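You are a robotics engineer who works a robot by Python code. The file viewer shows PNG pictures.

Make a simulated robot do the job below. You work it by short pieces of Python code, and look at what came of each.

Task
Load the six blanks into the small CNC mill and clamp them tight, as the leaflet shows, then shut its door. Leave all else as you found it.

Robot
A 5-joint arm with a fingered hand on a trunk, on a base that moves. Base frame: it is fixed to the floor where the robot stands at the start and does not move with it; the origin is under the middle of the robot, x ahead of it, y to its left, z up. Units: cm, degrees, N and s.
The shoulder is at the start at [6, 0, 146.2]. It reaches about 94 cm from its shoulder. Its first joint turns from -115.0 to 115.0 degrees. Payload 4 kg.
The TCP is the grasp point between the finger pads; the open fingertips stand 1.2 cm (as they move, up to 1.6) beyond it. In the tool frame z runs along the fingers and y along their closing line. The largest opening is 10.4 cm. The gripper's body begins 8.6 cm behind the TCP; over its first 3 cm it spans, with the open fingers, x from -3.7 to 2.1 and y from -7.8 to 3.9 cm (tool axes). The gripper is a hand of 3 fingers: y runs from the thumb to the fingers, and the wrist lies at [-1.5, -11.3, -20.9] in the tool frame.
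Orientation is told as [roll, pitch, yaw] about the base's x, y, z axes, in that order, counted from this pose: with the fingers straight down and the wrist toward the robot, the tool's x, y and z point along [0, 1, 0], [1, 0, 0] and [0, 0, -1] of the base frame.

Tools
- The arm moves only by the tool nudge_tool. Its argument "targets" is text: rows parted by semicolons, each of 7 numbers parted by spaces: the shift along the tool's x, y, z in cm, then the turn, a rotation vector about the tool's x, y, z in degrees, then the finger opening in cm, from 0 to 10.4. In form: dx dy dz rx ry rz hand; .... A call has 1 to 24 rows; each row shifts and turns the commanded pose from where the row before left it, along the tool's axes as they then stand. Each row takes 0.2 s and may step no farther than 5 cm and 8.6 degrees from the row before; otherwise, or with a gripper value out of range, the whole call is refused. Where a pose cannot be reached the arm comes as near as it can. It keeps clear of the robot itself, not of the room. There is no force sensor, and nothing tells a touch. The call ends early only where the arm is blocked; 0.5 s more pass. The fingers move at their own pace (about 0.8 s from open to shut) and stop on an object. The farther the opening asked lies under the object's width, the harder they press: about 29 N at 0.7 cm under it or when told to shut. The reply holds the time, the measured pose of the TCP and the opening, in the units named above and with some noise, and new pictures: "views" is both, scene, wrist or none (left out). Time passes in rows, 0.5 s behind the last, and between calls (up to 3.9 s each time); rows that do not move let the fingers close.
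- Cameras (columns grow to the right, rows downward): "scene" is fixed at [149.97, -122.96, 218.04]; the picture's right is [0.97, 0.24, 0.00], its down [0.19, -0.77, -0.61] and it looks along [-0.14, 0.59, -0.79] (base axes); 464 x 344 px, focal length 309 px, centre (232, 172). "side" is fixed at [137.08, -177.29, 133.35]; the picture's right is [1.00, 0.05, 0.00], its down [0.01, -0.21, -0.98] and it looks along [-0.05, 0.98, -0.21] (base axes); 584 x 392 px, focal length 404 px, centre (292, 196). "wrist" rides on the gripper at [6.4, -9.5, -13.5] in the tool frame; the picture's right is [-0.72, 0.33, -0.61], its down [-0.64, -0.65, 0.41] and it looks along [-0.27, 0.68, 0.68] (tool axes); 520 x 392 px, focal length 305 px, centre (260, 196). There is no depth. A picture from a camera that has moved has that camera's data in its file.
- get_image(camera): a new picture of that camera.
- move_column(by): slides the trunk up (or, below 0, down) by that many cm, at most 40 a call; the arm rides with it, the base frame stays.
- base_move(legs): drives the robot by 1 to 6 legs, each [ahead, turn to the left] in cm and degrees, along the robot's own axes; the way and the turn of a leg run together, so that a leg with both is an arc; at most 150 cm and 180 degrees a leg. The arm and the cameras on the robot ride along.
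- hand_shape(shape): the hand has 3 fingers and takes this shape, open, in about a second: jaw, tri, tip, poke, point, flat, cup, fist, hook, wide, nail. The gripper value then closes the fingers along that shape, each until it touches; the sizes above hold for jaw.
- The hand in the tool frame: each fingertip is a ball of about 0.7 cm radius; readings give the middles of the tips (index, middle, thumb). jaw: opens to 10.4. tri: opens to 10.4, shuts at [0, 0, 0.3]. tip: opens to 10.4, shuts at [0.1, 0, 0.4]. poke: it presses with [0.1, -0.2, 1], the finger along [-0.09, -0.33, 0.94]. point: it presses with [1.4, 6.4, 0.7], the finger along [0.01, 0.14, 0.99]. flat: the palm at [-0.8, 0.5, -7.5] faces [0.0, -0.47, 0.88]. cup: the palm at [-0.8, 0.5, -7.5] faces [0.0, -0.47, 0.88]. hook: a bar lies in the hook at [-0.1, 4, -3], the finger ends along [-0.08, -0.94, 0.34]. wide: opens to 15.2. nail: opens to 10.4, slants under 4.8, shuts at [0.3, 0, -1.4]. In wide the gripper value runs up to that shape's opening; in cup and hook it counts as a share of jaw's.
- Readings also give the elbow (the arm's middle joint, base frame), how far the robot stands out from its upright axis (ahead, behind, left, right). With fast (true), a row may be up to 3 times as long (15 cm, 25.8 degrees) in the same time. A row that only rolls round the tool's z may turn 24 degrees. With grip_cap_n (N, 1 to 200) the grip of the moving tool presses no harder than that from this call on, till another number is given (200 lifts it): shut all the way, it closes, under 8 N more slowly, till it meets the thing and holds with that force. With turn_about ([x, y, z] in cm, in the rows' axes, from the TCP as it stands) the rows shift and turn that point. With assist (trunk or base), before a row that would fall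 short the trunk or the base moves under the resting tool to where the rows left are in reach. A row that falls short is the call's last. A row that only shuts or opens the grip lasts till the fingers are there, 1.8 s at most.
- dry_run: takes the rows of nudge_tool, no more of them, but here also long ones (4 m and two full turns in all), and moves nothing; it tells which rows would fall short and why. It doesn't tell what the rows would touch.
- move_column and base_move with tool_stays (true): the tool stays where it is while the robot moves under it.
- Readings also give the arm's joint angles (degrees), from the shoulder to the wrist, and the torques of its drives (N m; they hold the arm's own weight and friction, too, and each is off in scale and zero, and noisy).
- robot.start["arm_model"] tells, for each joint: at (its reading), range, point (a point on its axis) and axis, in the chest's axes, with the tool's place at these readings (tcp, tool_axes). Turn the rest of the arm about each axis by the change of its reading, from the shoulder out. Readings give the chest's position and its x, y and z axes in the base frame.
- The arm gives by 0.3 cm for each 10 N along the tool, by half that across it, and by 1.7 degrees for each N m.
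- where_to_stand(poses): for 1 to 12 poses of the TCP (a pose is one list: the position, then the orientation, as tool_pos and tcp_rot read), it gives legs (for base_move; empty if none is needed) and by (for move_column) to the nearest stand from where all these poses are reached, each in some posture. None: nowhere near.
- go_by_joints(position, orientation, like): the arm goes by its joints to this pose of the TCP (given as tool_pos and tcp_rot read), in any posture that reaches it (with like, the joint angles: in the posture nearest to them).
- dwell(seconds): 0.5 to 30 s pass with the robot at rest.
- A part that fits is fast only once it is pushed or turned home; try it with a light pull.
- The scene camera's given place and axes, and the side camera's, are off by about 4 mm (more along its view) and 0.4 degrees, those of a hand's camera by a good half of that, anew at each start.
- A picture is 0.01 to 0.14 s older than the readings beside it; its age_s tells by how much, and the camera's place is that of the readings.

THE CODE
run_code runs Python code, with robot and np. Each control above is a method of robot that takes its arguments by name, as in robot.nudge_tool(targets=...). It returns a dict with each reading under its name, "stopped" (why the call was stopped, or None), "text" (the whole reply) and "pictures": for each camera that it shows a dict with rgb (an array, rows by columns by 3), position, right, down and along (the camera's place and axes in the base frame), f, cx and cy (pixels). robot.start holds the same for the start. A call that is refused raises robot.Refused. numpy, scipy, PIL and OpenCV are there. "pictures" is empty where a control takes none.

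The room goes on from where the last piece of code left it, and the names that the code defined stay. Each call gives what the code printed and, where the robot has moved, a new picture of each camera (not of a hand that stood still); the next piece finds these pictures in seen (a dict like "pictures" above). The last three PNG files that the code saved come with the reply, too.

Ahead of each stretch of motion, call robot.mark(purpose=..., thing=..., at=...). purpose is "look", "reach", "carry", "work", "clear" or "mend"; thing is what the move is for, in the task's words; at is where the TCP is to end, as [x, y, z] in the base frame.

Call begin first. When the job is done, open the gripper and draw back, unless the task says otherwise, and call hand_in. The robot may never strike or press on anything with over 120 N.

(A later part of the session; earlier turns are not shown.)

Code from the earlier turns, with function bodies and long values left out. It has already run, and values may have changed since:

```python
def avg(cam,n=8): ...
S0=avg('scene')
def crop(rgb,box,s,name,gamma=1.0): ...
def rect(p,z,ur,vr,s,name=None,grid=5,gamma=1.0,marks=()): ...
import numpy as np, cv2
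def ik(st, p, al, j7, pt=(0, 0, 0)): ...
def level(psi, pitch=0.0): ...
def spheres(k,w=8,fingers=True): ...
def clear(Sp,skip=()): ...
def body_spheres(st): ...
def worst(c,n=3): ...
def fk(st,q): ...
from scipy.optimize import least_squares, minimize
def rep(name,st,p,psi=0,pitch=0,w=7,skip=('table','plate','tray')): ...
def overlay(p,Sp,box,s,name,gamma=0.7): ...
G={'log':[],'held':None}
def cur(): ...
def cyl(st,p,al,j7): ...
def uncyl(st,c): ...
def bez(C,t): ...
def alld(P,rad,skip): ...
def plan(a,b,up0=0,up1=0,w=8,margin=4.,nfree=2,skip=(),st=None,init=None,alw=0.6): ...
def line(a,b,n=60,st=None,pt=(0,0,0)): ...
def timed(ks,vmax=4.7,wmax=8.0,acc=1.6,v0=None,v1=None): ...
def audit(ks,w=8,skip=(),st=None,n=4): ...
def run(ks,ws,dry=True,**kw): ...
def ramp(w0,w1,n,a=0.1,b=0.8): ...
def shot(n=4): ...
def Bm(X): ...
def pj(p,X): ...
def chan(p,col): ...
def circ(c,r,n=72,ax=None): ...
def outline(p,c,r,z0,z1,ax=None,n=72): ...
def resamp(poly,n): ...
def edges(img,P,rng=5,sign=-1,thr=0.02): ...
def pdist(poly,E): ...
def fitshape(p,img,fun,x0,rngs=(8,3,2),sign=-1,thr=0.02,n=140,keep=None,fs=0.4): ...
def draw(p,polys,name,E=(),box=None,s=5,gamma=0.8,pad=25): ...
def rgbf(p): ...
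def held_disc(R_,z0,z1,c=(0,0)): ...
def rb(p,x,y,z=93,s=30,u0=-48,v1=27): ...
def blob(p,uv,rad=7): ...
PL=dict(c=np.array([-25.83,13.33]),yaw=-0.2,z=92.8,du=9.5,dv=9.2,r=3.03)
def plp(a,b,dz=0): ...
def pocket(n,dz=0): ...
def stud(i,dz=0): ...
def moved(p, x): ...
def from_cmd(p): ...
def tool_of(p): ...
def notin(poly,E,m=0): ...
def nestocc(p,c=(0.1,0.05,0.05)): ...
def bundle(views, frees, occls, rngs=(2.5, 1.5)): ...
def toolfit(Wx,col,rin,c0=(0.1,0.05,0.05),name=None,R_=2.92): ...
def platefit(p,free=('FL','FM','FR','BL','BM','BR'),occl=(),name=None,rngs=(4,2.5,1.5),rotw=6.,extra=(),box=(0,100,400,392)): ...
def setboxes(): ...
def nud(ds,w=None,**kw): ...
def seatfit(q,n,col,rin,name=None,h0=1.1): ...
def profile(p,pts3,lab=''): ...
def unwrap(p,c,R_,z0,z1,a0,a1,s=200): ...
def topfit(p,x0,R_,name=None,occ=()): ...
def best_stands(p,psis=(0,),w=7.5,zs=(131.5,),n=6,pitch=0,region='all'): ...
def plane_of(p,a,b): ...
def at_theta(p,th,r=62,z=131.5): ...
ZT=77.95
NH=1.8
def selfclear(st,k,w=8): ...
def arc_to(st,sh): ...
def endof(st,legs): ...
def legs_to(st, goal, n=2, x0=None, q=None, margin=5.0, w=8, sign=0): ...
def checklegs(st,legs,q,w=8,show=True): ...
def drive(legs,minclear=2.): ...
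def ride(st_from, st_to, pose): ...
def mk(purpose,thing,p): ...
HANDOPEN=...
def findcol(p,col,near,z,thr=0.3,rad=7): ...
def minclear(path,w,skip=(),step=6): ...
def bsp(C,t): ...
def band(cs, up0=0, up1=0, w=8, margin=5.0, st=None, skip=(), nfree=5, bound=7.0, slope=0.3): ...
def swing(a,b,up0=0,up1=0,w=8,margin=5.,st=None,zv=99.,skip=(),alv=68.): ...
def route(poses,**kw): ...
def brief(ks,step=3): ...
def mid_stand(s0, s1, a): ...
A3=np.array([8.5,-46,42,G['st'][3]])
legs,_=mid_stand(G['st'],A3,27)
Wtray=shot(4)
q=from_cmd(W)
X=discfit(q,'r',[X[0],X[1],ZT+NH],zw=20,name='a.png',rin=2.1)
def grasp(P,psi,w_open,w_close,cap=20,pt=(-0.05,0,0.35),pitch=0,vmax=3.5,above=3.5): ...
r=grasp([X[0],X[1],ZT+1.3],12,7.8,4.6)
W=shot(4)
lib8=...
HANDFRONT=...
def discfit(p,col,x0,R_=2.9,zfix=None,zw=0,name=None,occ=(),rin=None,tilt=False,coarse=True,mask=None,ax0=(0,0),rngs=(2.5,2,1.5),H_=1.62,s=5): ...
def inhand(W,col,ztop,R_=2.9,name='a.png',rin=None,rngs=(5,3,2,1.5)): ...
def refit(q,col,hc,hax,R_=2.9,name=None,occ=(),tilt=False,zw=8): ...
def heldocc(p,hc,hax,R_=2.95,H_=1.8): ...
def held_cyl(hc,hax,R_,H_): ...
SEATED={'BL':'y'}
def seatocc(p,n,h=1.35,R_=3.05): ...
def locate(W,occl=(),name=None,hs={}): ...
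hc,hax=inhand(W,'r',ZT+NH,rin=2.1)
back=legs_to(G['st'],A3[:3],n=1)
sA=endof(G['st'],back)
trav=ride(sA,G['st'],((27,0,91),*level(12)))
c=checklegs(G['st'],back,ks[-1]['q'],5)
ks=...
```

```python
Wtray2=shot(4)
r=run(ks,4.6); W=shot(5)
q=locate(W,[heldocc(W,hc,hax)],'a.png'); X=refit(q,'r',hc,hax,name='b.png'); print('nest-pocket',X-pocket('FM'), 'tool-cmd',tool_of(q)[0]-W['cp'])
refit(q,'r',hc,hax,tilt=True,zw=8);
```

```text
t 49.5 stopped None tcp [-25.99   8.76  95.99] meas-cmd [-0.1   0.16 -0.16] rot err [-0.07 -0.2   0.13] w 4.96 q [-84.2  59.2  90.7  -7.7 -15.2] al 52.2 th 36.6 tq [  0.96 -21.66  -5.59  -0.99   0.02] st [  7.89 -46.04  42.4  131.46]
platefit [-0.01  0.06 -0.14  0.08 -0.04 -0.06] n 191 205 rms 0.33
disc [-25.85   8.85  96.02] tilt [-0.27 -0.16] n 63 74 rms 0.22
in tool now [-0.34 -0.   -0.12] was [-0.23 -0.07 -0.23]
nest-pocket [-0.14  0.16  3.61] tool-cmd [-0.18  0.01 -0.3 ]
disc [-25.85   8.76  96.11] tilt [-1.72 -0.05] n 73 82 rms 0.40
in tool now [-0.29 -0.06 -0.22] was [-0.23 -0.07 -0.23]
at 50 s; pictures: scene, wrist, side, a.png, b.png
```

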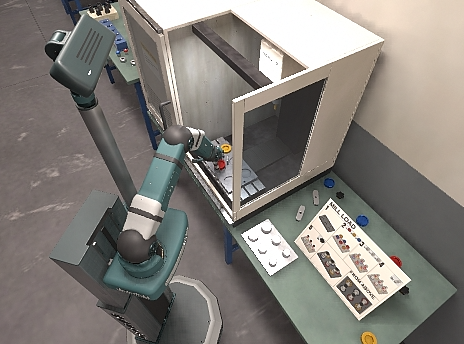

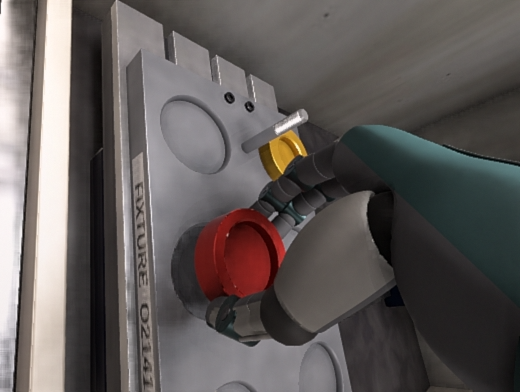

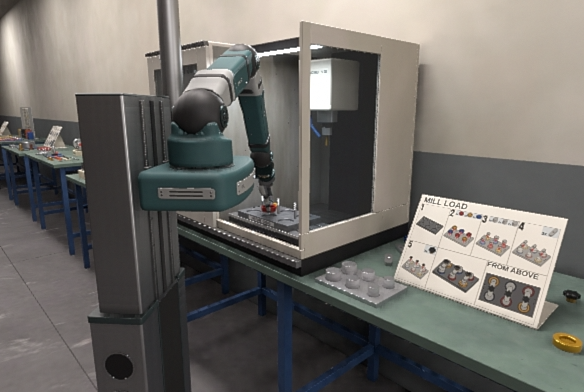

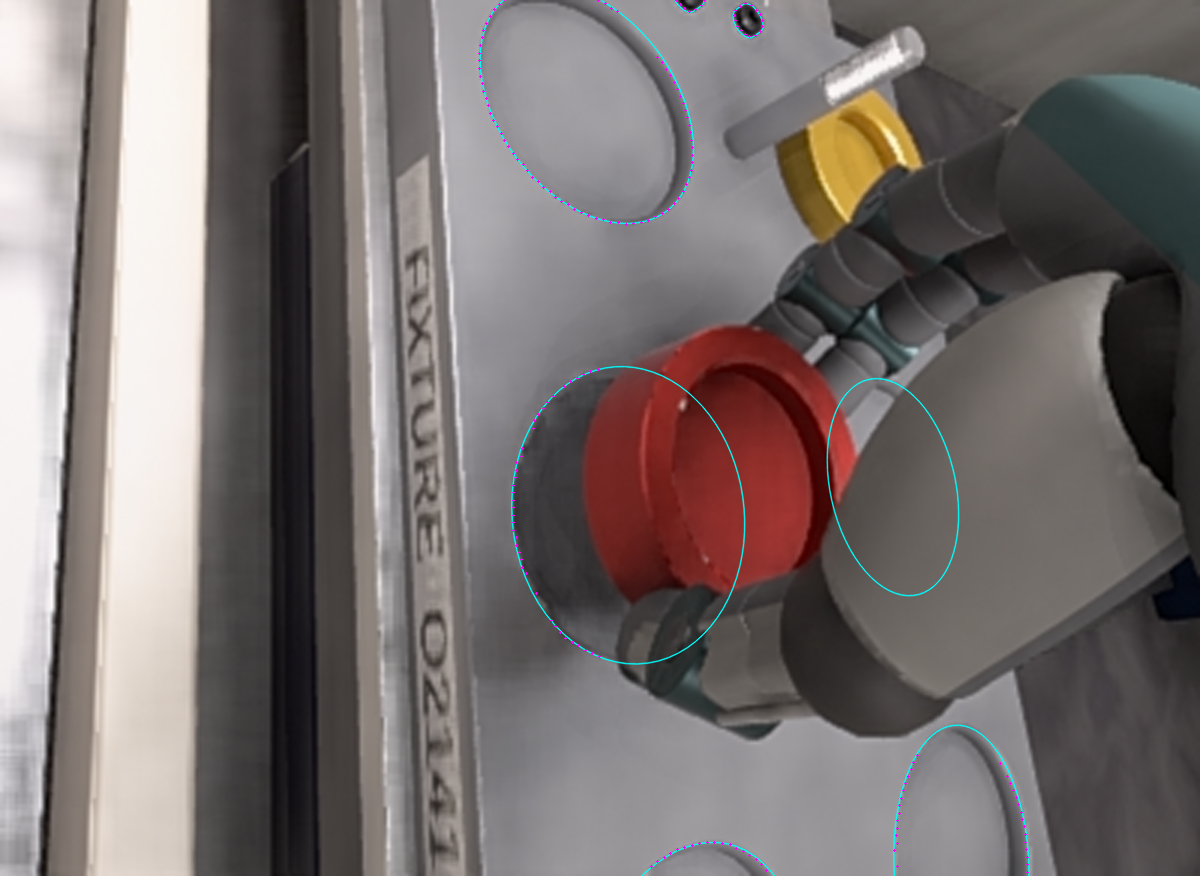

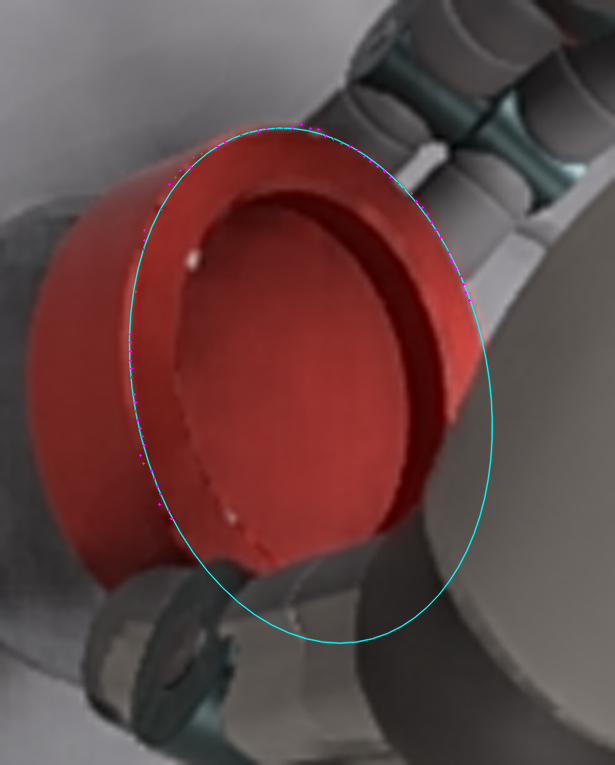

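```python
def silfit(W,col,hc,hax,R_=2.9,H_=1.65):
    # outline of the held part, in the tool frame; it may shift across its axis only
    tp,tR=tool_of(W); a=tR@hax; ig=rgbf(W); x=np.zeros(2)
    pos=lambda x:tp+tR@hc+np.array([x[0],x[1],0])
    fun=lambda x:outline(W,pos(x)[:2],R_,pos(x)[2]-H_,pos(x)[2],a)
    for rg in (4,2.5,2):
        E=edges(ig,resamp(fun(x),160),rg,0,0.012); E=E[notin(HANDFRONT,E,1)]
        x=least_squares(lambda x:pdist(fun(x),E),x,loss='cauchy',f_scale=0.5).x
    d=pdist(fun(x),E); return (pos(x)-tp)@tR,int((abs(d)<.8).sum()),len(d)
Wgr=G['shots'][-3]
s0=silfit(Wgr,'r',hc,hax); s1=silfit(W,'r',hc,hax); print(s0,s1)
hc2=hc+s1[0]-s0[0]; tp,tR=tool_of(q); e=tp+tR@hc2-pocket('FM'); print(hc2,e)
def insert(e,seat,w=None,over=0.12,first=None,v=0.7):
    # e: offset of the part's reference point from the target, seat: its height when home
    p0,al,j7=cur(); al,j7=G['alj']; dz=e[2]-seat+over; first=min(dz*0.45,1.2) if first is None else first
    p1=p0-np.array([e[0],e[1],first]); p2=p0-np.array([e[0],e[1],dz])
    ks=timed(line((p0,al,j7),(p1,al,j7),10)+line((p1,al,j7),(p2,al,j7),10)[1:],vmax=v,acc=v*0.8,v1=0.3)
    return run(ks,G['w'] if w is None else w)
G['alj']=level(12)
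r=insert(e,1.3); W2=shot(5)
q2=locate(W2,[heldocc(W2,hc,hax)]); s2=silfit(W2,'r',hc,hax); tp,tR=tool_of(q2); print(s2,'nest-pocket',tp+tR@hc2-pocket('FM'),'tool-cmd',tp-W2['cp'])
c=pocket('FM'); draw(q2,[pj(q2,circ(c,PL['r'])),pj(q2,circ(c+[0,0,1.3],2.9))],'a.png',s=5);
```

```text
(array([-0.25, -0.05, -0.23]), 88, 88) (array([-0.26, -0.12, -0.23]), 79, 87)
[-0.23 -0.14 -0.23] [-0.12 -0.03  3.7 ]
t 50.8 stopped None tcp [-25.94   8.85  93.82] meas-cmd [-0.18  0.23  0.2 ] rot err [ 0.35 -0.04  0.14] w 4.96 q [-84.1  62.1  89.3  -9.6 -15.3] al 51.8 th 36.5 tq [  0.44 -19.24  -3.94  -0.31   0.  ] st [  7.91 -46.04  42.4  131.49]
platefit [-0.01  0.05 -0.02  0.11 -0.06  0.08] n 150 174 rms 0.32
(array([-0.29, -0.11, -0.22]), 81, 86) nest-pocket [0.04 0.1  1.63] tool-cmd [-0.14  0.12  0.15]
at 51 s; pictures: scene, wrist, side, a.png
```

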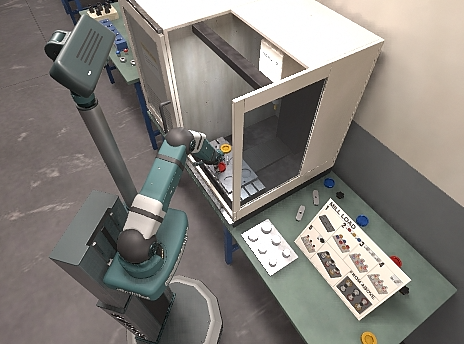

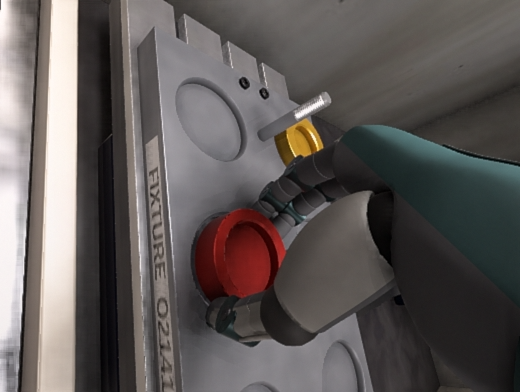

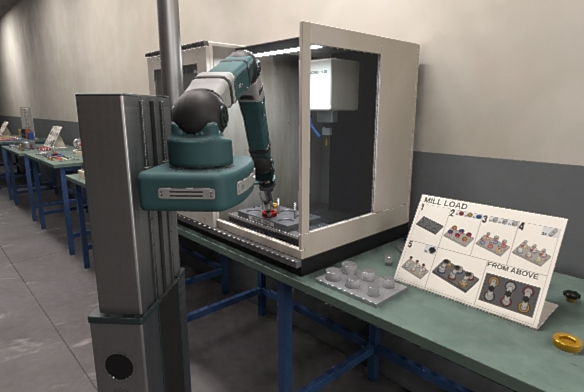

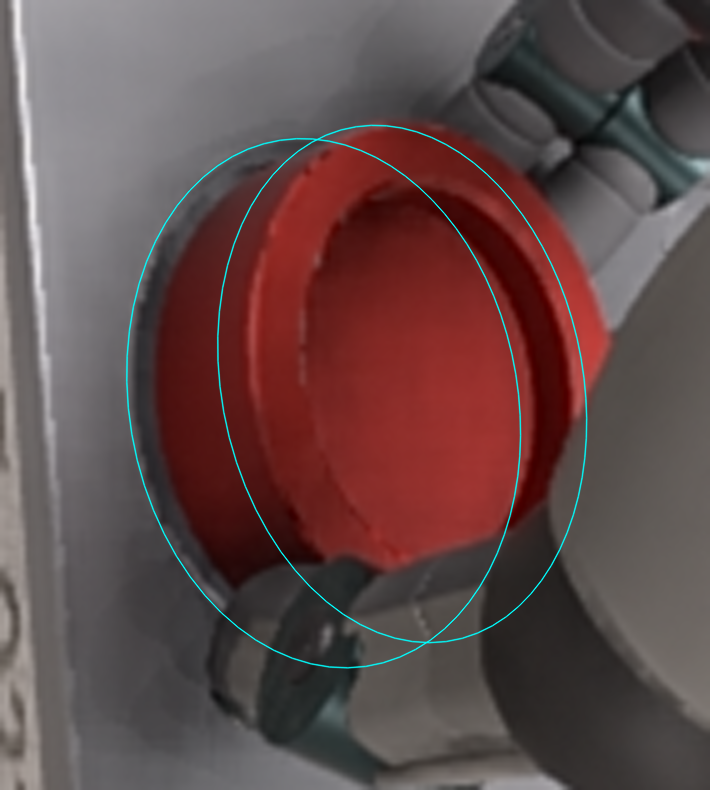

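```python
r=nud([(0.0,-0.2,0.12),(0,-0.03,-0.08)]); W3=shot(5)
q3=locate(W3,[heldocc(W3,hc,hax)]); s2=silfit(W3,'r',hc,hax); tp,tR=tool_of(q3); print(s2,'nest-pocket',tp+tR@hc2-pocket('FM'),'tool-cmd',tp-W3['cp'])
draw(q3,[pj(q3,circ(c,PL['r'])),pj(q3,circ(c+[0,0,1.3],2.9))],'a.png',s=5);
```

```text
t 51.6 stopped None tcp [-25.78   8.55  93.87] meas-cmd [-0.02  0.15  0.21] rot err [0.33 0.25 0.01] w 4.95 q [-84.2  61.9  89.9 -10.2 -15.1] al 51.6 th 36.6 tq [ -0.22 -18.72  -3.14   0.02  -0.03] st [  7.91 -46.04  42.4  131.5 ]
platefit [ 0.04 -0.07 -0.07  0.09 -0.05  0.08] n 151 175 rms 0.32
(array([-0.22, -0.1 , -0.23]), 64, 83) nest-pocket [ 0.04 -0.1   1.63] tool-cmd [-0.14  0.15  0.11]
at 52 s; pictures: scene, wrist, side, a.png
```

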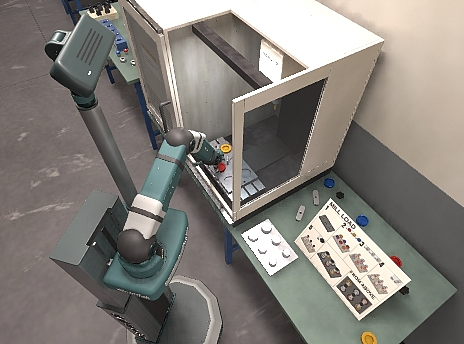

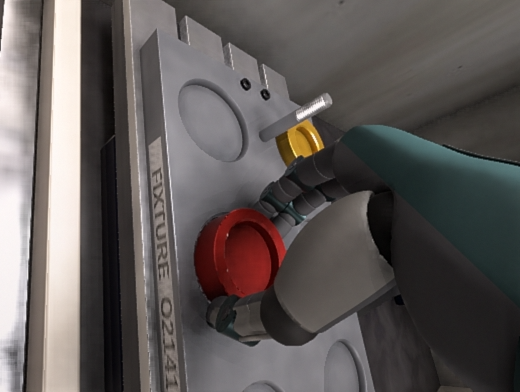

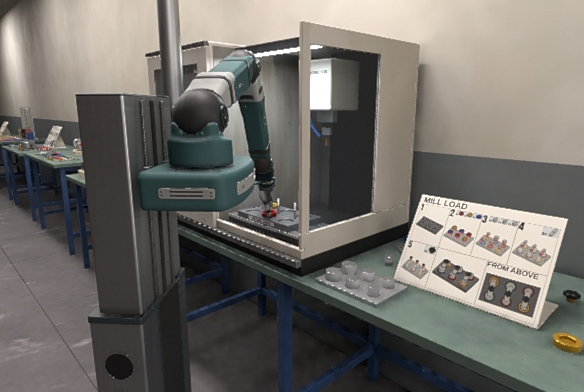

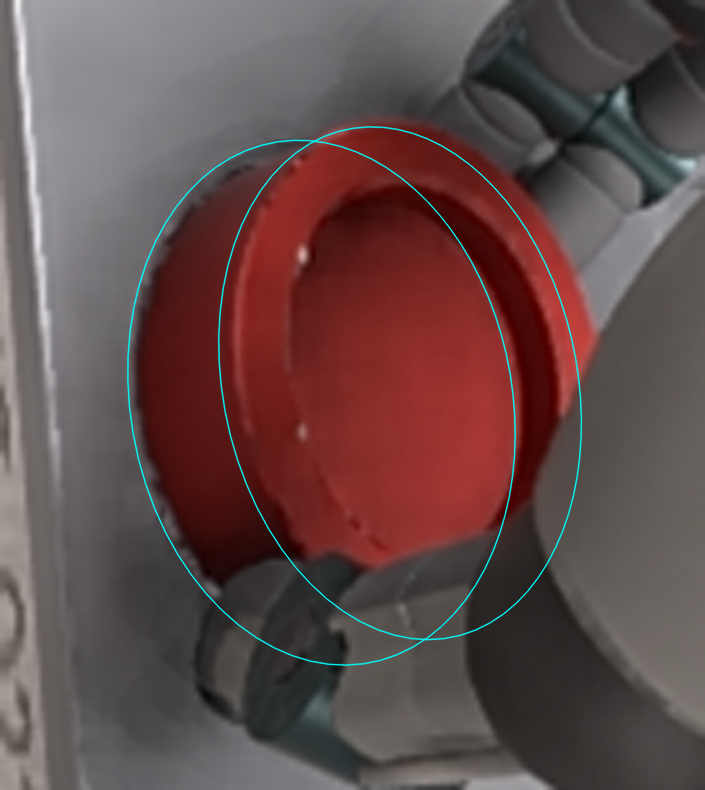

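```python
def release(w,thing,up=(0,0.1,0.6,1.5,2.5,2.0,0.9),side=(0,0)):
    mk('clear',thing,G['cp']+[0,0,sum(up)]); G['held']=None
    return nud([(side[0] if i==0 else 0,side[1] if i==0 else 0,u) for i,u in enumerate(up)],w=[w]*len(up))
def seatcheck(n,W=None,name='a.png'):
    W=shot(4) if W is None else W
    free=[m for m in ('FL','FM','FR','BL','BM','BR') if m not in SEATED and m!=n]
    ig=rgbf(W); extra=[(lambda q,m=m:pj(q,circ(pocket(m,1.28),2.9)),ig,0,0.015,pocket(m)) for m in SEATED if m!=n] if len(free)<3 else []
    q=platefit(W,free,[seatocc(W,n)]+([seatocc(W,m) for m in SEATED if (Bm(pocket(m))-W['position'])@W['along']>6] if not extra else []),extra=extra)
    occ=[outline(q,stud(i),0.55,PL['z'],PL['z']+6.3) for i in range(3) if 2<(Bm(stud(i,6.3))-q['position'])@q['along']]
    c=pocket(n); X=discfit(q,None,c+[0,0,1.3],coarse=False,occ=occ,tilt=True,rngs=(4,2.5,1.5),zw=2); print('seat',n,X-c)
    draw(q,[pj(q,circ(c,PL['r'])),pj(q,circ(c+[0,0,1.28],2.9))],name,s=6); return q
r=release(6.1,'red nest',up=(0.05,0,0.15,0.6,1.5,2.5,2.0,0.9),side=(0,0.06)); SEATED['FM']='r'
q=seatcheck('FM')
```

```text
t 54.2 stopped None tcp [-25.79   8.53 101.18] meas-cmd [-0.03  0.07 -0.18] rot err [0.13 0.02 0.14] w 6.02 q [-84.2  51.8  94.5  -4.3 -15.3] al 52.0 th 36.6 tq [  0.8  -20.1   -5.97  -0.64  -0.02] st [  7.91 -46.04  42.4  131.51]
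platefit [-0.03 -0.02 -0.03  0.07 -0.06 -0.02] n 172 183 rms 0.24
disc [-25.68   8.68  93.63] tilt [0.48 0.6 ] n 155 156 rms 0.23
seat FM [ 0.03 -0.01  1.22]
at 54 s; pictures: scene, wrist, side, a.png
```

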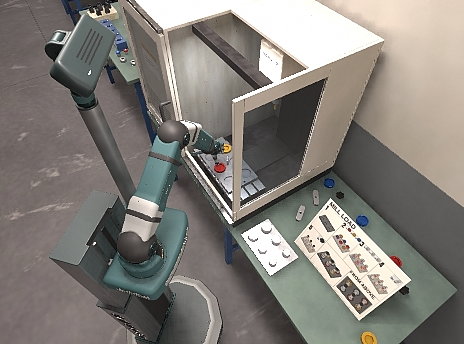

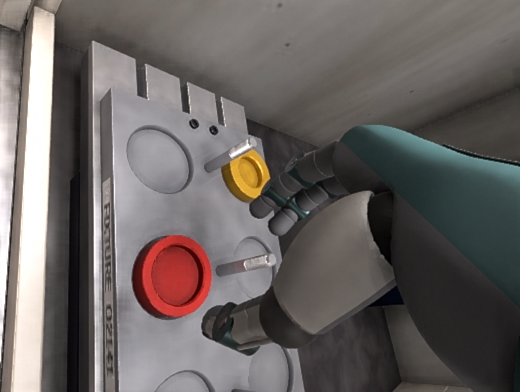

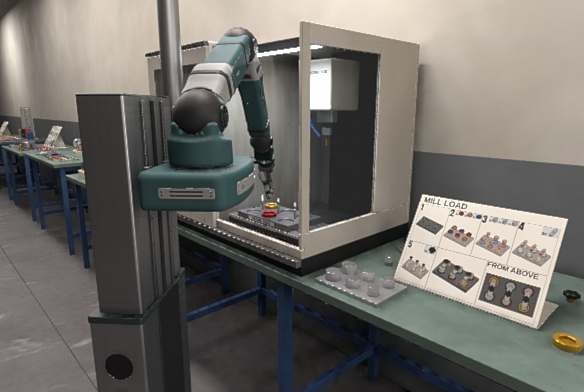

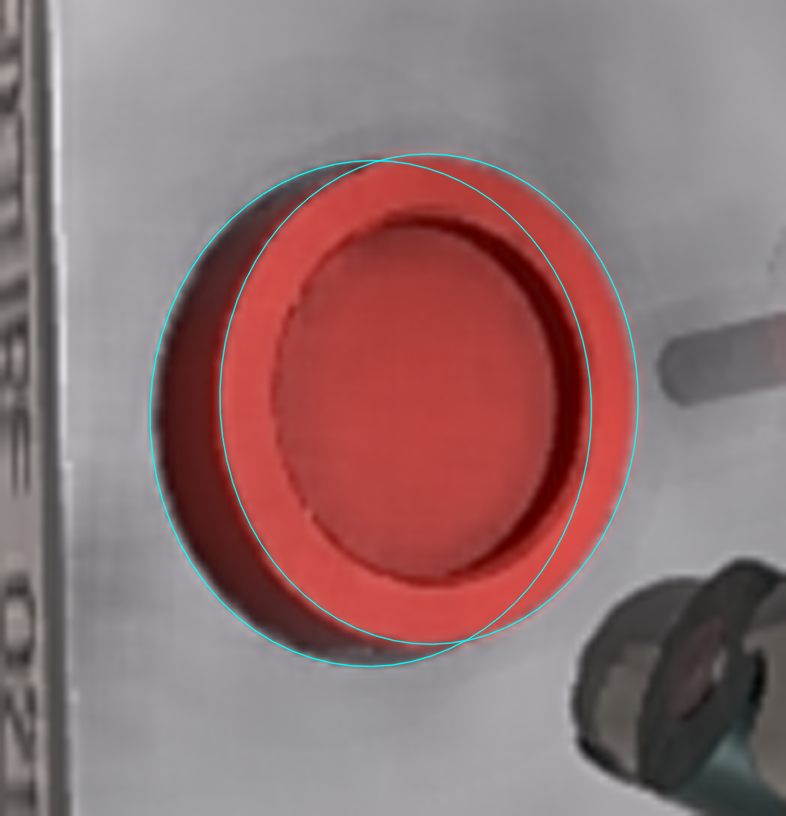

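```python
def opt_stand(p,psi,pitch=0,w=7.5,x0=(30,-10,90),z=None,pt=(0,0,0),bm=4.,skip=('table','millbase'),verbose=True,hpref=None,lifts=(0,4,9)):
    z=G['st'][3] if z is None else z
    def ev(x):
        st=np.array([*x,z]); ks=[ik(st,np.array(p)+[0,0,dz],*level(psi,pitch),pt=pt) for dz in lifts]
        Sp=np.vstack([spheres(k,w) for k in ks]); ca=alld(Sp[:,:3],Sp[:,3],skip).min(1); Sb=body_spheres(st); cb=alld(Sb[:,:3],Sb[:,3],()).min()
        return st,ks[0],ca,cb
    def f(x):
        st,k,ca,cb=ev(x)
        return np.log(np.exp(-1.5*np.minimum(ca,9)).sum())/1.5+3*max(0,bm-cb)+max(0,k['D']-66.5)+max(0,4-k['lim'])+max(0,3-selfclear(st,k))+0.004*abs(x[2]-(x0[2] if hpref is None else hpref))+0.004*np.hypot(x[0]-x0[0],x[1]-x0[1])
    x=minimize(f,x0,method='Nelder-Mead',options=dict(initial_simplex=np.array(x0)+np.vstack([np.zeros(3),np.diag([5,-3,10])]),xatol=0.2,fatol=0.01)).x
    st,k,ca,cb=ev(x)
    if verbose: print('stand',st.round(1),'th %.1f D %.1f'%(k['az']-90,k['D']),worst(clear(spheres(k,w),skip)),'body %.1f'%cb)
    return st
for n,p,x0 in (('blue1',(6,58.5,79.7),(35,-10,90)),('blue2',(32,56.3,79.7),(30,-10,80))):
    for psi in (0,12):
        for pitch in (0,3):
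            print(n,psi,pitch,end=' '); opt_stand(p,psi,pitch,x0=x0)
for n,col,near in (('b1','b',(6,58)),('b2','b',(32,56)),('r2','r',(55,53))):
    fun=lambda x:outline(S0,x[:2],2.9,ZT,ZT+1.8); x,E,qf=fitshape(S0,chan(S0,col),fun,near,rngs=(3,2,1.5)); print(n,x,qf)
fun=lambda x:outline(S0,x[:2],2.9,ZT,ZT+1.8); print('y1',fitshape(S0,chan(S0,'y'),fun,(38,5.5),rngs=(3,2,1.5))[0],'true 38.43 5.68')
```

```text
blue1 0 0 stand [ 35.5 -10.   89.6 131.5] th 24.0 D 65.5 [('rwall', 1.5, 39), ('wall', 3.7, 49), ('leaf', 4.3, 16)] body 6.2
blue1 0 3 stand [ 35.9  -8.6  89.9 131.5] th 24.8 D 65.3 [('rwall', 1.4, 39), ('wall', 3.5, 49), ('leaf', 5.3, 15)] body 5.3
blue1 12 0 stand [ 26.5 -14.   90.1 131.5] th 16.7 D 65.8 [('rwall', 0.6, 39), ('wall', 4.1, 49), ('leaf', 6.1, 16)] body 6.6
blue1 12 3 stand [ 26.9 -13.4  90.  131.5] th 17.2 D 66.1 [('rwall', 0.5, 39), ('wall', 3.9, 49), ('leaf', 6.5, 15)] body 6.6
blue2 0 0 stand [ 34.5  -6.4  90.4 131.5] th 1.0 D 54.9 [('leaf', 2.0, 18), ('wall', 6.1, 49), ('rwall', 23.3, 31)] body 4.0
blue2 0 3 stand [ 36.3  -6.5  90.7 131.5] th 2.8 D 55.6 [('leaf', 3.0, 18), ('wall', 5.8, 49), ('rwall', 23.5, 31)] body 4.0
blue2 12 0 stand [ 34.6  -6.4  89.8 131.5] th 2.1 D 54.8 [('leaf', 1.8, 18), ('wall', 6.0, 49), ('rwall', 23.6, 31)] body 4.0
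blue2 12 3 stand [ 36.4  -6.3  90.  131.5] th 3.9 D 55.5 [('leaf', 2.9, 18), ('wall', 5.8, 49), ('rwall', 23.9, 31)] body 4.0
b1 [ 5.61 58.85] (128, 0.43)
b2 [31.92 56.63] (128, 0.41)
r2 [55.31 52.03] (58, 0.24)
y1 [37.91  5.49] true 38.43 5.68
at 54 s; pictures: none, as the robot has not moved
```

```python
SB2=np.array([34,-8.5,86,G['st'][3]])
hov=((33,50,113),*level(12)); trav=ride(SB2,G['st'],hov); qtr=ik(G['st'],*trav)['q']; print(trav,qtr)
legs=legs_to(G['st'],SB2[:3],n=2,q=qtr); checklegs(G['st'],legs,qtr)
ks=timed(swing(cur(),trav,up0=2,w=7.5,zv=101)); audit(ks,7.5); brief(ks,2)
```

```text
(array([ 47.53,  -2.99, 113.  ]), np.float64(52.03030667087927), np.float64(-15.089641204894823)) [ -4.96  24.73 120.14  -2.84 -15.09]
legs [[32.5, 12.5], [14.2, 31.1]] end [ 34.    -8.5   85.99 131.51] shoulder [ 34.42  -2.51 131.51] body (5.3, 'table', [34.0, -8.0, 86.0, 132.0]) arm (6.7, 'leaf', 34, [30.0, -21.0, 58.0, 132.0])
rows 22 ok True lim 4.7 Dmax 51.5 self 2.5 [('stud2', (3.1, 0, 44)), ('rwall', (4.8, 9, 21)), ('stud1', (6.7, 0, 34)), ('plate', (7.2, 4, 44))]
[[-25, 8, 102, 53, -84], [-19, 3, 102, 57, -82], [-13, -3, 101, 62, -80], [-6, -8, 100, 67, -76], [2, -12, 99, 73, -66], [10, -9, 101, 72, -51], [17, -6, 103, 68, -39], [25, -3, 106, 64, -28], [34, -2, 109, 59, -19], [42, -2, 111, 55, -11], [47, -3, 113, 52, -5]]
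at 54 s; pictures: none, as the robot has not moved
```

```python
mk('reach','blue nest',(32.4,56.8,79.7))
r=run(ks,ramp(6.1,7.6,len(ks),0.3,0.9))
drive(legs); Wbk=shot(6)
crop(Wbk['rgb'],(0,0,520,392),2,'a.png',0.85)
rect(Wbk,79.3,(-3,80),(30,72),14,'b.png',5,0.85);
```

```text
t 59.1 stopped None tcp [ 47.49  -2.94 112.89] meas-cmd [-0.04  0.04 -0.11] rot err [-0.2   0.25 -0.06] w 7.37 q [ -5.1  24.9 120.   -2.5 -14.9] al 52.4 th -42.5 tq [  1.03 -15.76  -5.86  -0.81  -0.02] st [  7.92 -46.04  42.4  131.51]
legs [[32.5, 12.5], [14.2, 31.1]] end [ 34.    -8.5   85.99 131.51] shoulder [ 34.42  -2.51 131.51] body (5.3, 'table', [34.0, -8.0, 86.0, 132.0]) arm (6.6, 'leaf', 34, [30.0, -21.0, 56.0, 132.0])
t 63.3 stopped None tcp [ 33.83  50.17 112.92] meas-cmd [0. 0. 0.] rot err [0. 0. 0.] w 7.37 q [ -5.   24.9 120.1  -2.9 -15. ] al 52.1 th 0.5 tq [  0.82 -14.66  -5.83  -0.82   0.05] st [ 34.51  -8.17  85.5  131.37]
at 63 s; pictures: scene, wrist, side, a.png, b.png
```

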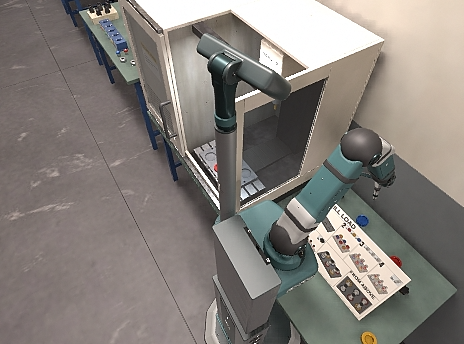

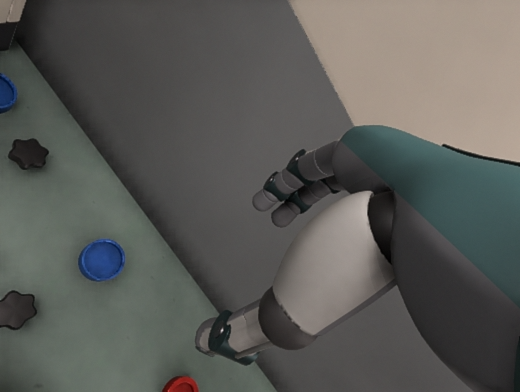

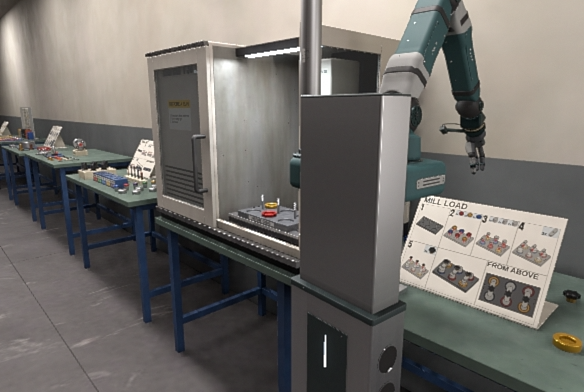

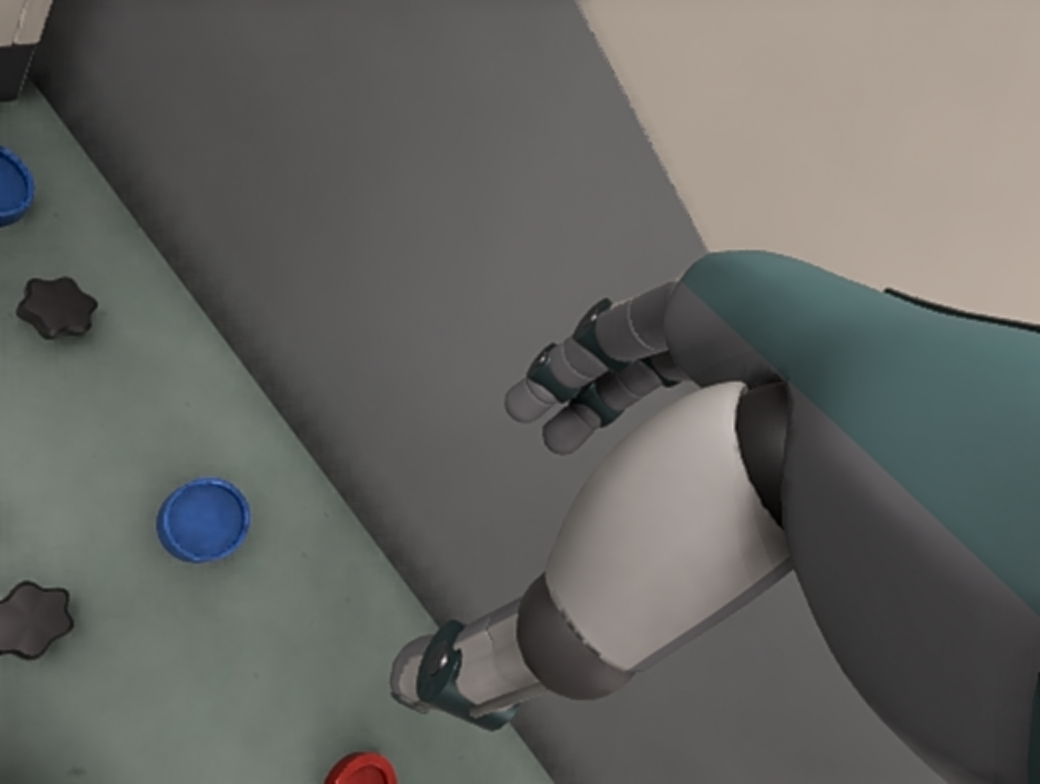

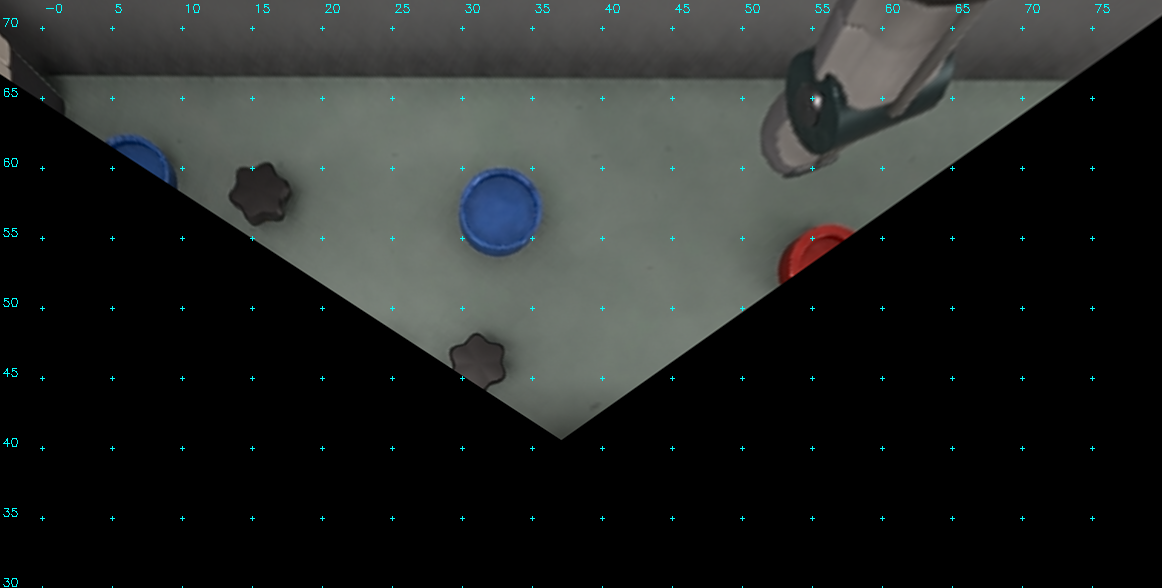

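```python
q=from_cmd(Wbk); X=findcol(q,'b',(32,57),79); X=discfit(q,'b',[X[0],X[1],ZT+NH],zw=20)
ks=timed(plan(cur(),((X[0],X[1]+0.3,86),*level(12)),up1=8,w=7.6,nfree=0)); c=audit(ks,7.6)
if c>3:
    r=run(ks,7.6); W=shot(4); q=from_cmd(W); X=discfit(q,'b',[X[0],X[1],ZT+NH],zw=20,name='a.png',rin=2.4)
    D2=avg('side',3); overlay(D2,spheres(fk(G['st'],G['q']),7.6)[14:34],(400,90,570,280),5,'b.png')
```

```text
disc [32.56 56.93 79.75] tilt [-0. -0.] n 133 144 rms 0.21
rows 9 ok True lim 27.6 Dmax 53.9 self 21.3 [('leaf', (4.8, 8, 19)), ('wall', (5.1, 8, 49)), ('table', (6.8, 8, 34)), ('rwall', (24.1, 8, 31))]
t 65.7 stopped None tcp [32.65 57.27 85.99] meas-cmd [ 0.1   0.03 -0.01] rot err [-0.12  0.09 -0.22] w 7.38 q [ -6.   70.7  90.6 -19.1 -15.2] al 52.2 th 1.5 tq [  0.38 -20.55  -4.68  -0.83  -0.02] st [ 34.51  -8.16  85.5  131.37]
disc [32.53 56.98 79.81] tilt [-0. -0.] n 128 130 rms 0.28
at 66 s; pictures: scene, wrist, side, a.png, b.png
```

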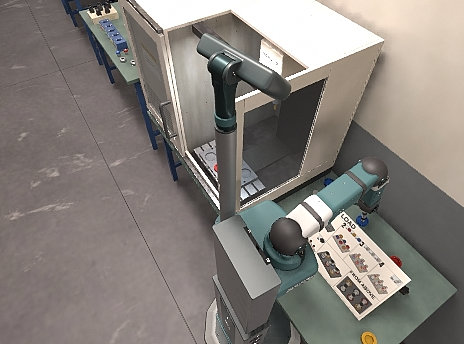

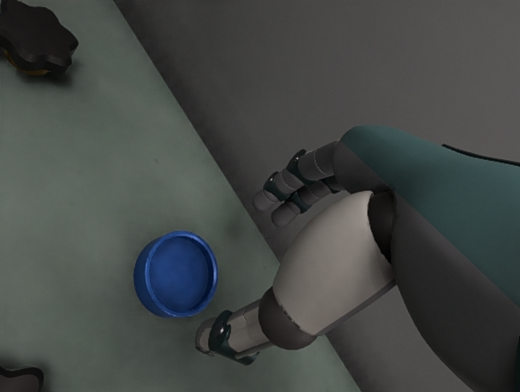

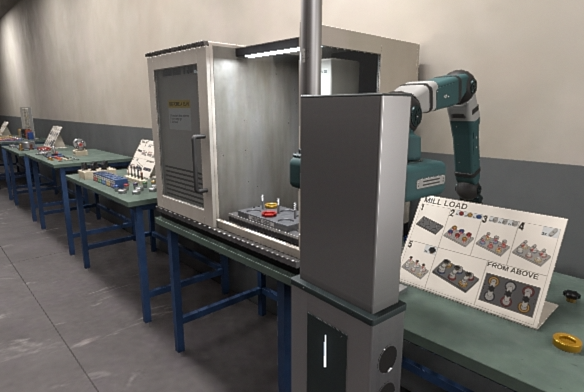

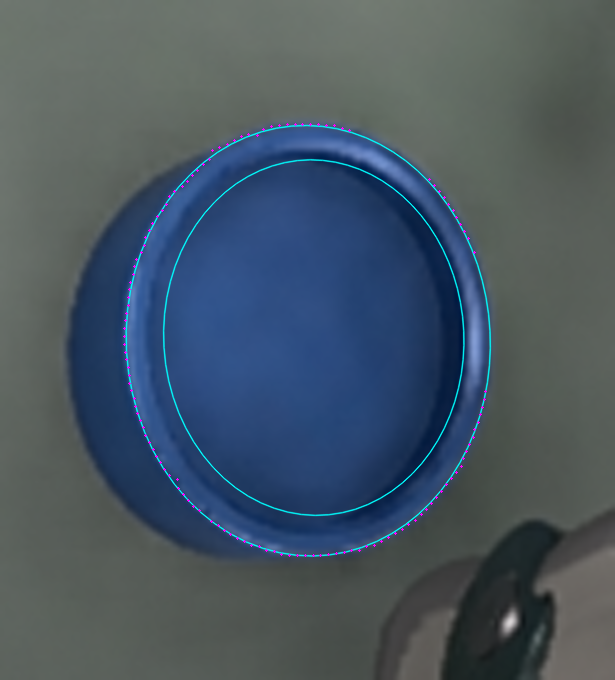

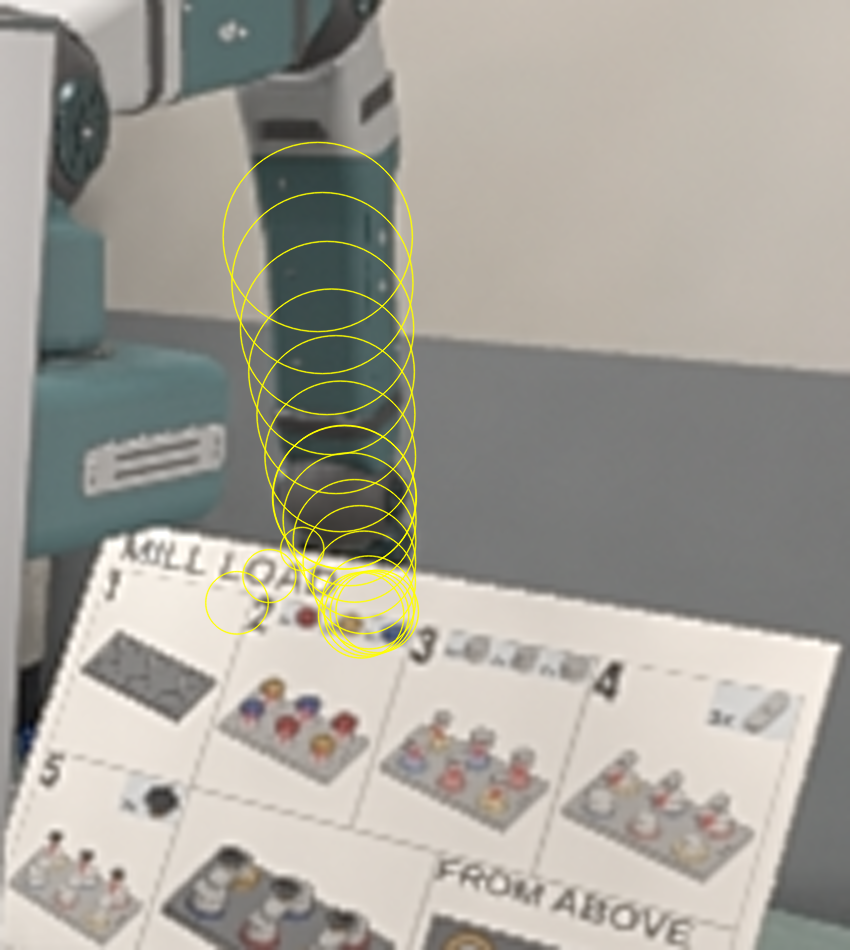

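```python
r=grasp([X[0],X[1],ZT+1.42],12,7.6,4.6); print(r['fingertips'])
Wgr=shot(4); hc,hax=inhand(Wgr,'b',ZT+NH,rin=2.5); G['held']=held_cyl(hc,hax,2.9,1.8)
A3=np.array([8.5,-46.5,46,G['st'][3]]); rep('FL',A3,pocket('FL',1.4),12,w=5.9)
trav=((33,50,113),*level(12)); qtr=ik(G['st'],*trav)['q']
ks=timed(plan(cur(),trav,up0=20,w=5,nfree=0)); audit(ks,5,skip=('table',))
legs=legs_to(G['st'],A3[:3],n=2,q=qtr,w=5); checklegs(G['st'],legs,qtr,5)
```

```text
rows 5 ok True lim 56.6 Dmax 56.8 self 20.5 [('leaf', (2.0, 4, 18)), ('wall', (5.2, 0, 49)), ('rwall', (24.0, 4, 31)), ('bar', (30.8, 0, 6))]
t 68.0 stopped None tcp [32.54 56.96 79.68] meas-cmd [ 0.12  0.01 -0.03] rot err [-0.12  0.09 -0.36] w 5.02 q [ -6.2  80.4  82.8 -21.1 -15. ] al 52.1 th 1.7 tq [  0.62 -20.72  -4.26  -0.78   0.  ] st [ 34.51  -8.16  85.5  131.37]
[[0.65, 3.21, 0.42], [-1.13, 3.33, 0.36], [0.04, -3.32, 0.33]]
disc [32.67 57.04 79.63] tilt [0. 0.] n 62 83 rms 0.24
in tool [-0.24  0.02  0.12] axis [-0.16 -0.   -0.99]
FL th 42.9 q [-87.  70.  71.   2. -15.] D 60.8 True [('stud1', 1.6, 44), ('millbase', 4.2, 34), ('lbody', 7.2, 39)] self 4.3
rows 11 ok True lim 26.2 Dmax 56.0 self 20.6 [('leaf', (2.5, 0, 18)), ('wall', (6.2, 0, 49)), ('rwall', (24.0, 1, 31)), ('millbase', (24.6, 0, 31))]
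legs [[-13.6, -31.0], [-33.5, -8.5]] end [  8.5  -46.5   46.   131.37] shoulder [ 12.67 -42.18 131.37] body (4.8, 'table', [35.0, -8.0, 86.0, 131.0]) arm (5.9, 'leaf', 71, [32.0, -17.0, 64.0, 131.0])
at 68 s; pictures: scene, wrist, side, a.png
```

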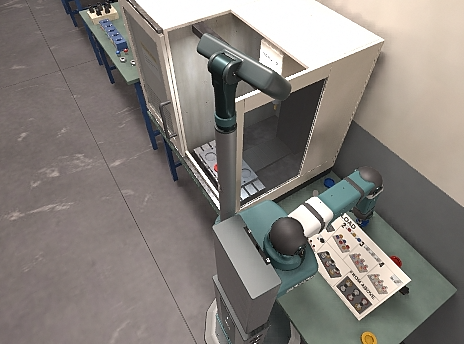

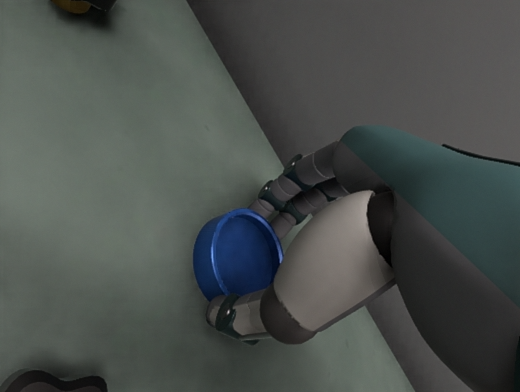

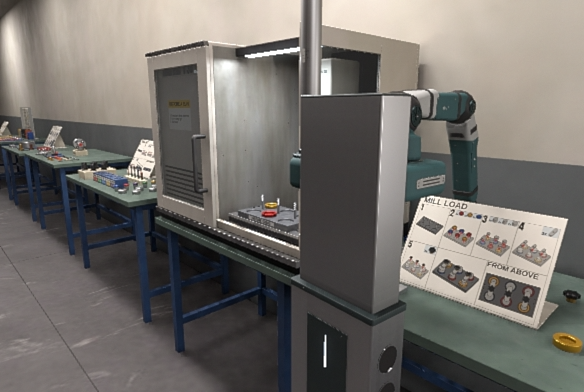

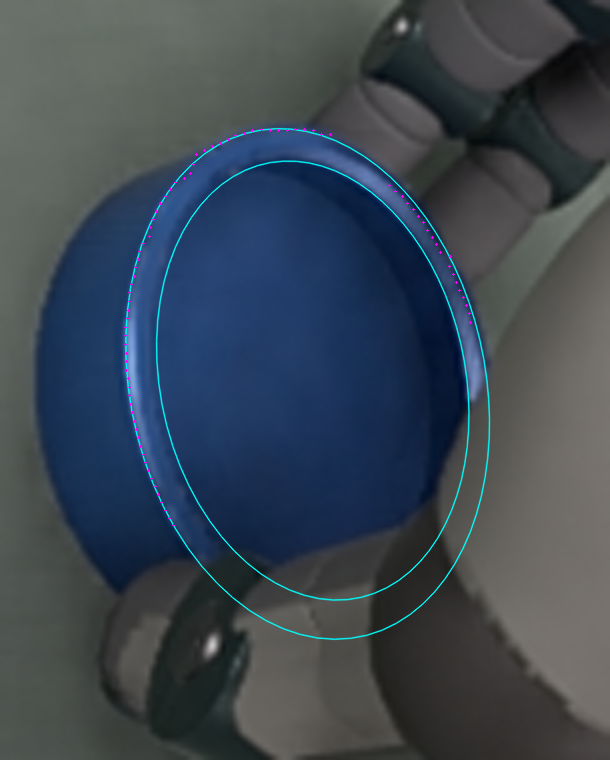

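```python
def inhand(W,col,ztop,R_=2.9,name='a.png',rin=None,rngs=(5,3,2,1.5)):
    q=from_cmd(W); tp,tR=W['cp'],W['cR']; X0=tp+tR@np.array([-0.05,0,0.35]); X0[2]=ztop
    X=discfit(q,col,X0,R_,zw=60,name=name,rin=rin,coarse=False,mask=HANDFRONT,rngs=rngs); c=(X-tp)@tR; ax=np.array([0,0,1.])@tR
    print('in tool',c,'axis',ax); return c,ax
hc,hax=inhand(Wgr,'b',ZT+NH,name=None); s0=silfit(Wgr,'b',hc,hax); print(s0)
mk('carry','blue nest',pocket('FL',1.3))
run(ks,4.6); drive(legs)
def to_pocket(n,psi,h=4.0,mode='swing',**kw):
    G['alj']=level(psi); tgt=ik(G['st'],pocket(n,h),*level(psi),pt=hc)
    ks=timed(swing(cur(),(tgt['p'],*level(psi)),up1=9,w=5,zv=101,**kw)); c=audit(ks,5); brief(ks,3); return ks,c
ks,c=to_pocket('FL',12)
def measure_held(n,col):
    W=shot(5); q=locate(W,[heldocc(W,hc,hax)],'a.png'); s1=silfit(W,col,hc,hax); hc2=hc+(s1[0]-s0[0])*0.6+(s0[0]-hc)*0.5
    tp,tR=tool_of(q); e=tp+tR@hc2-pocket(n); print('sil',s1,'hc2',hc2,'nest-pocket',e,'tool-cmd',tp-W['cp']); return e,q
if c>0.9:
    run(ks,4.6); e,q=measure_held('FL','b')
```

```text
disc [32.64 56.95 79.75] tilt [-0.  0.] n 69 71 rms 0.22
in tool [-0.21 -0.05 -0.01] axis [-0.16 -0.   -0.99]
(array([-0.23, -0.03, -0.01]), 69, 73)
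t 70.7 stopped None tcp [ 32.9   50.1  112.91] meas-cmd [-0.1   0.1  -0.09] rot err [-0.12  0.09  0.02] w 4.89 q [ -6.   24.7 120.3  -2.9 -15.1] al 52.1 th 1.5 tq [ -0.11 -14.9   -6.6   -0.71   0.01] st [ 34.51  -8.16  85.5  131.37]
legs [[-13.6, -31.0], [-33.5, -8.5]] end [  8.5  -46.5   46.   131.37] shoulder [ 12.67 -42.18 131.37] body (4.8, 'table', [35.0, -8.0, 86.0, 131.0]) arm (5.8, 'leaf', 70, [32.0, -17.0, 65.0, 131.0])
t 74.9 stopped None tcp [ 44.71  -0.63 112.96] meas-cmd [0. 0. 0.] rot err [0. 0. 0.] w 4.95 q [ -6.   24.7 120.2  -2.8 -15.2] al 52.1 th -38.2 tq [  0.79 -15.02  -6.72  -0.8    0.04] st [  8.4  -46.44  45.8  131.47]
rows 24 ok True lim 4.7 Dmax 60.1 self 2.4 [('stud1', (1.3, 23, 65)), ('plate', (2.0, 23, 69)), ('rwall', (4.8, 10, 21)), ('millbase', (6.0, 23, 69))]
[[43, 0, 112, 53, -8], [32, -1, 109, 59, -19], [20, -4, 104, 66, -33], [8, -10, 100, 72, -52], [-4, -9, 100, 69, -71], [-16, -3, 103, 62, -80], [-27, 4, 105, 56, -85], [-35, 8, 99, 52, -87]]
t 80.2 stopped None tcp [-35.42   8.64  96.15] meas-cmd [ 0.09  0.01 -0.22] rot err [-0.13 -0.15 -0.02] w 4.94 q [-87.3  66.2  73.2   2.8 -15.1] al 52.2 th 43.1 tq [  0.88 -23.22  -6.85  -0.88   0.02] st [  8.39 -46.44  45.8  131.47]
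platefit [-0.05 -0.1  -0.01  0.01  0.02  0.04] n 61 70 rms 0.44
sil (array([-0.21, -0.1 , -0.01]), 71, 82) hc2 [-0.21 -0.09 -0.01] nest-pocket [-0.11 -0.28  3.96] tool-cmd [-0.13 -0.26 -0.04]
at 80 s; pictures: scene, wrist, side, a.png
```

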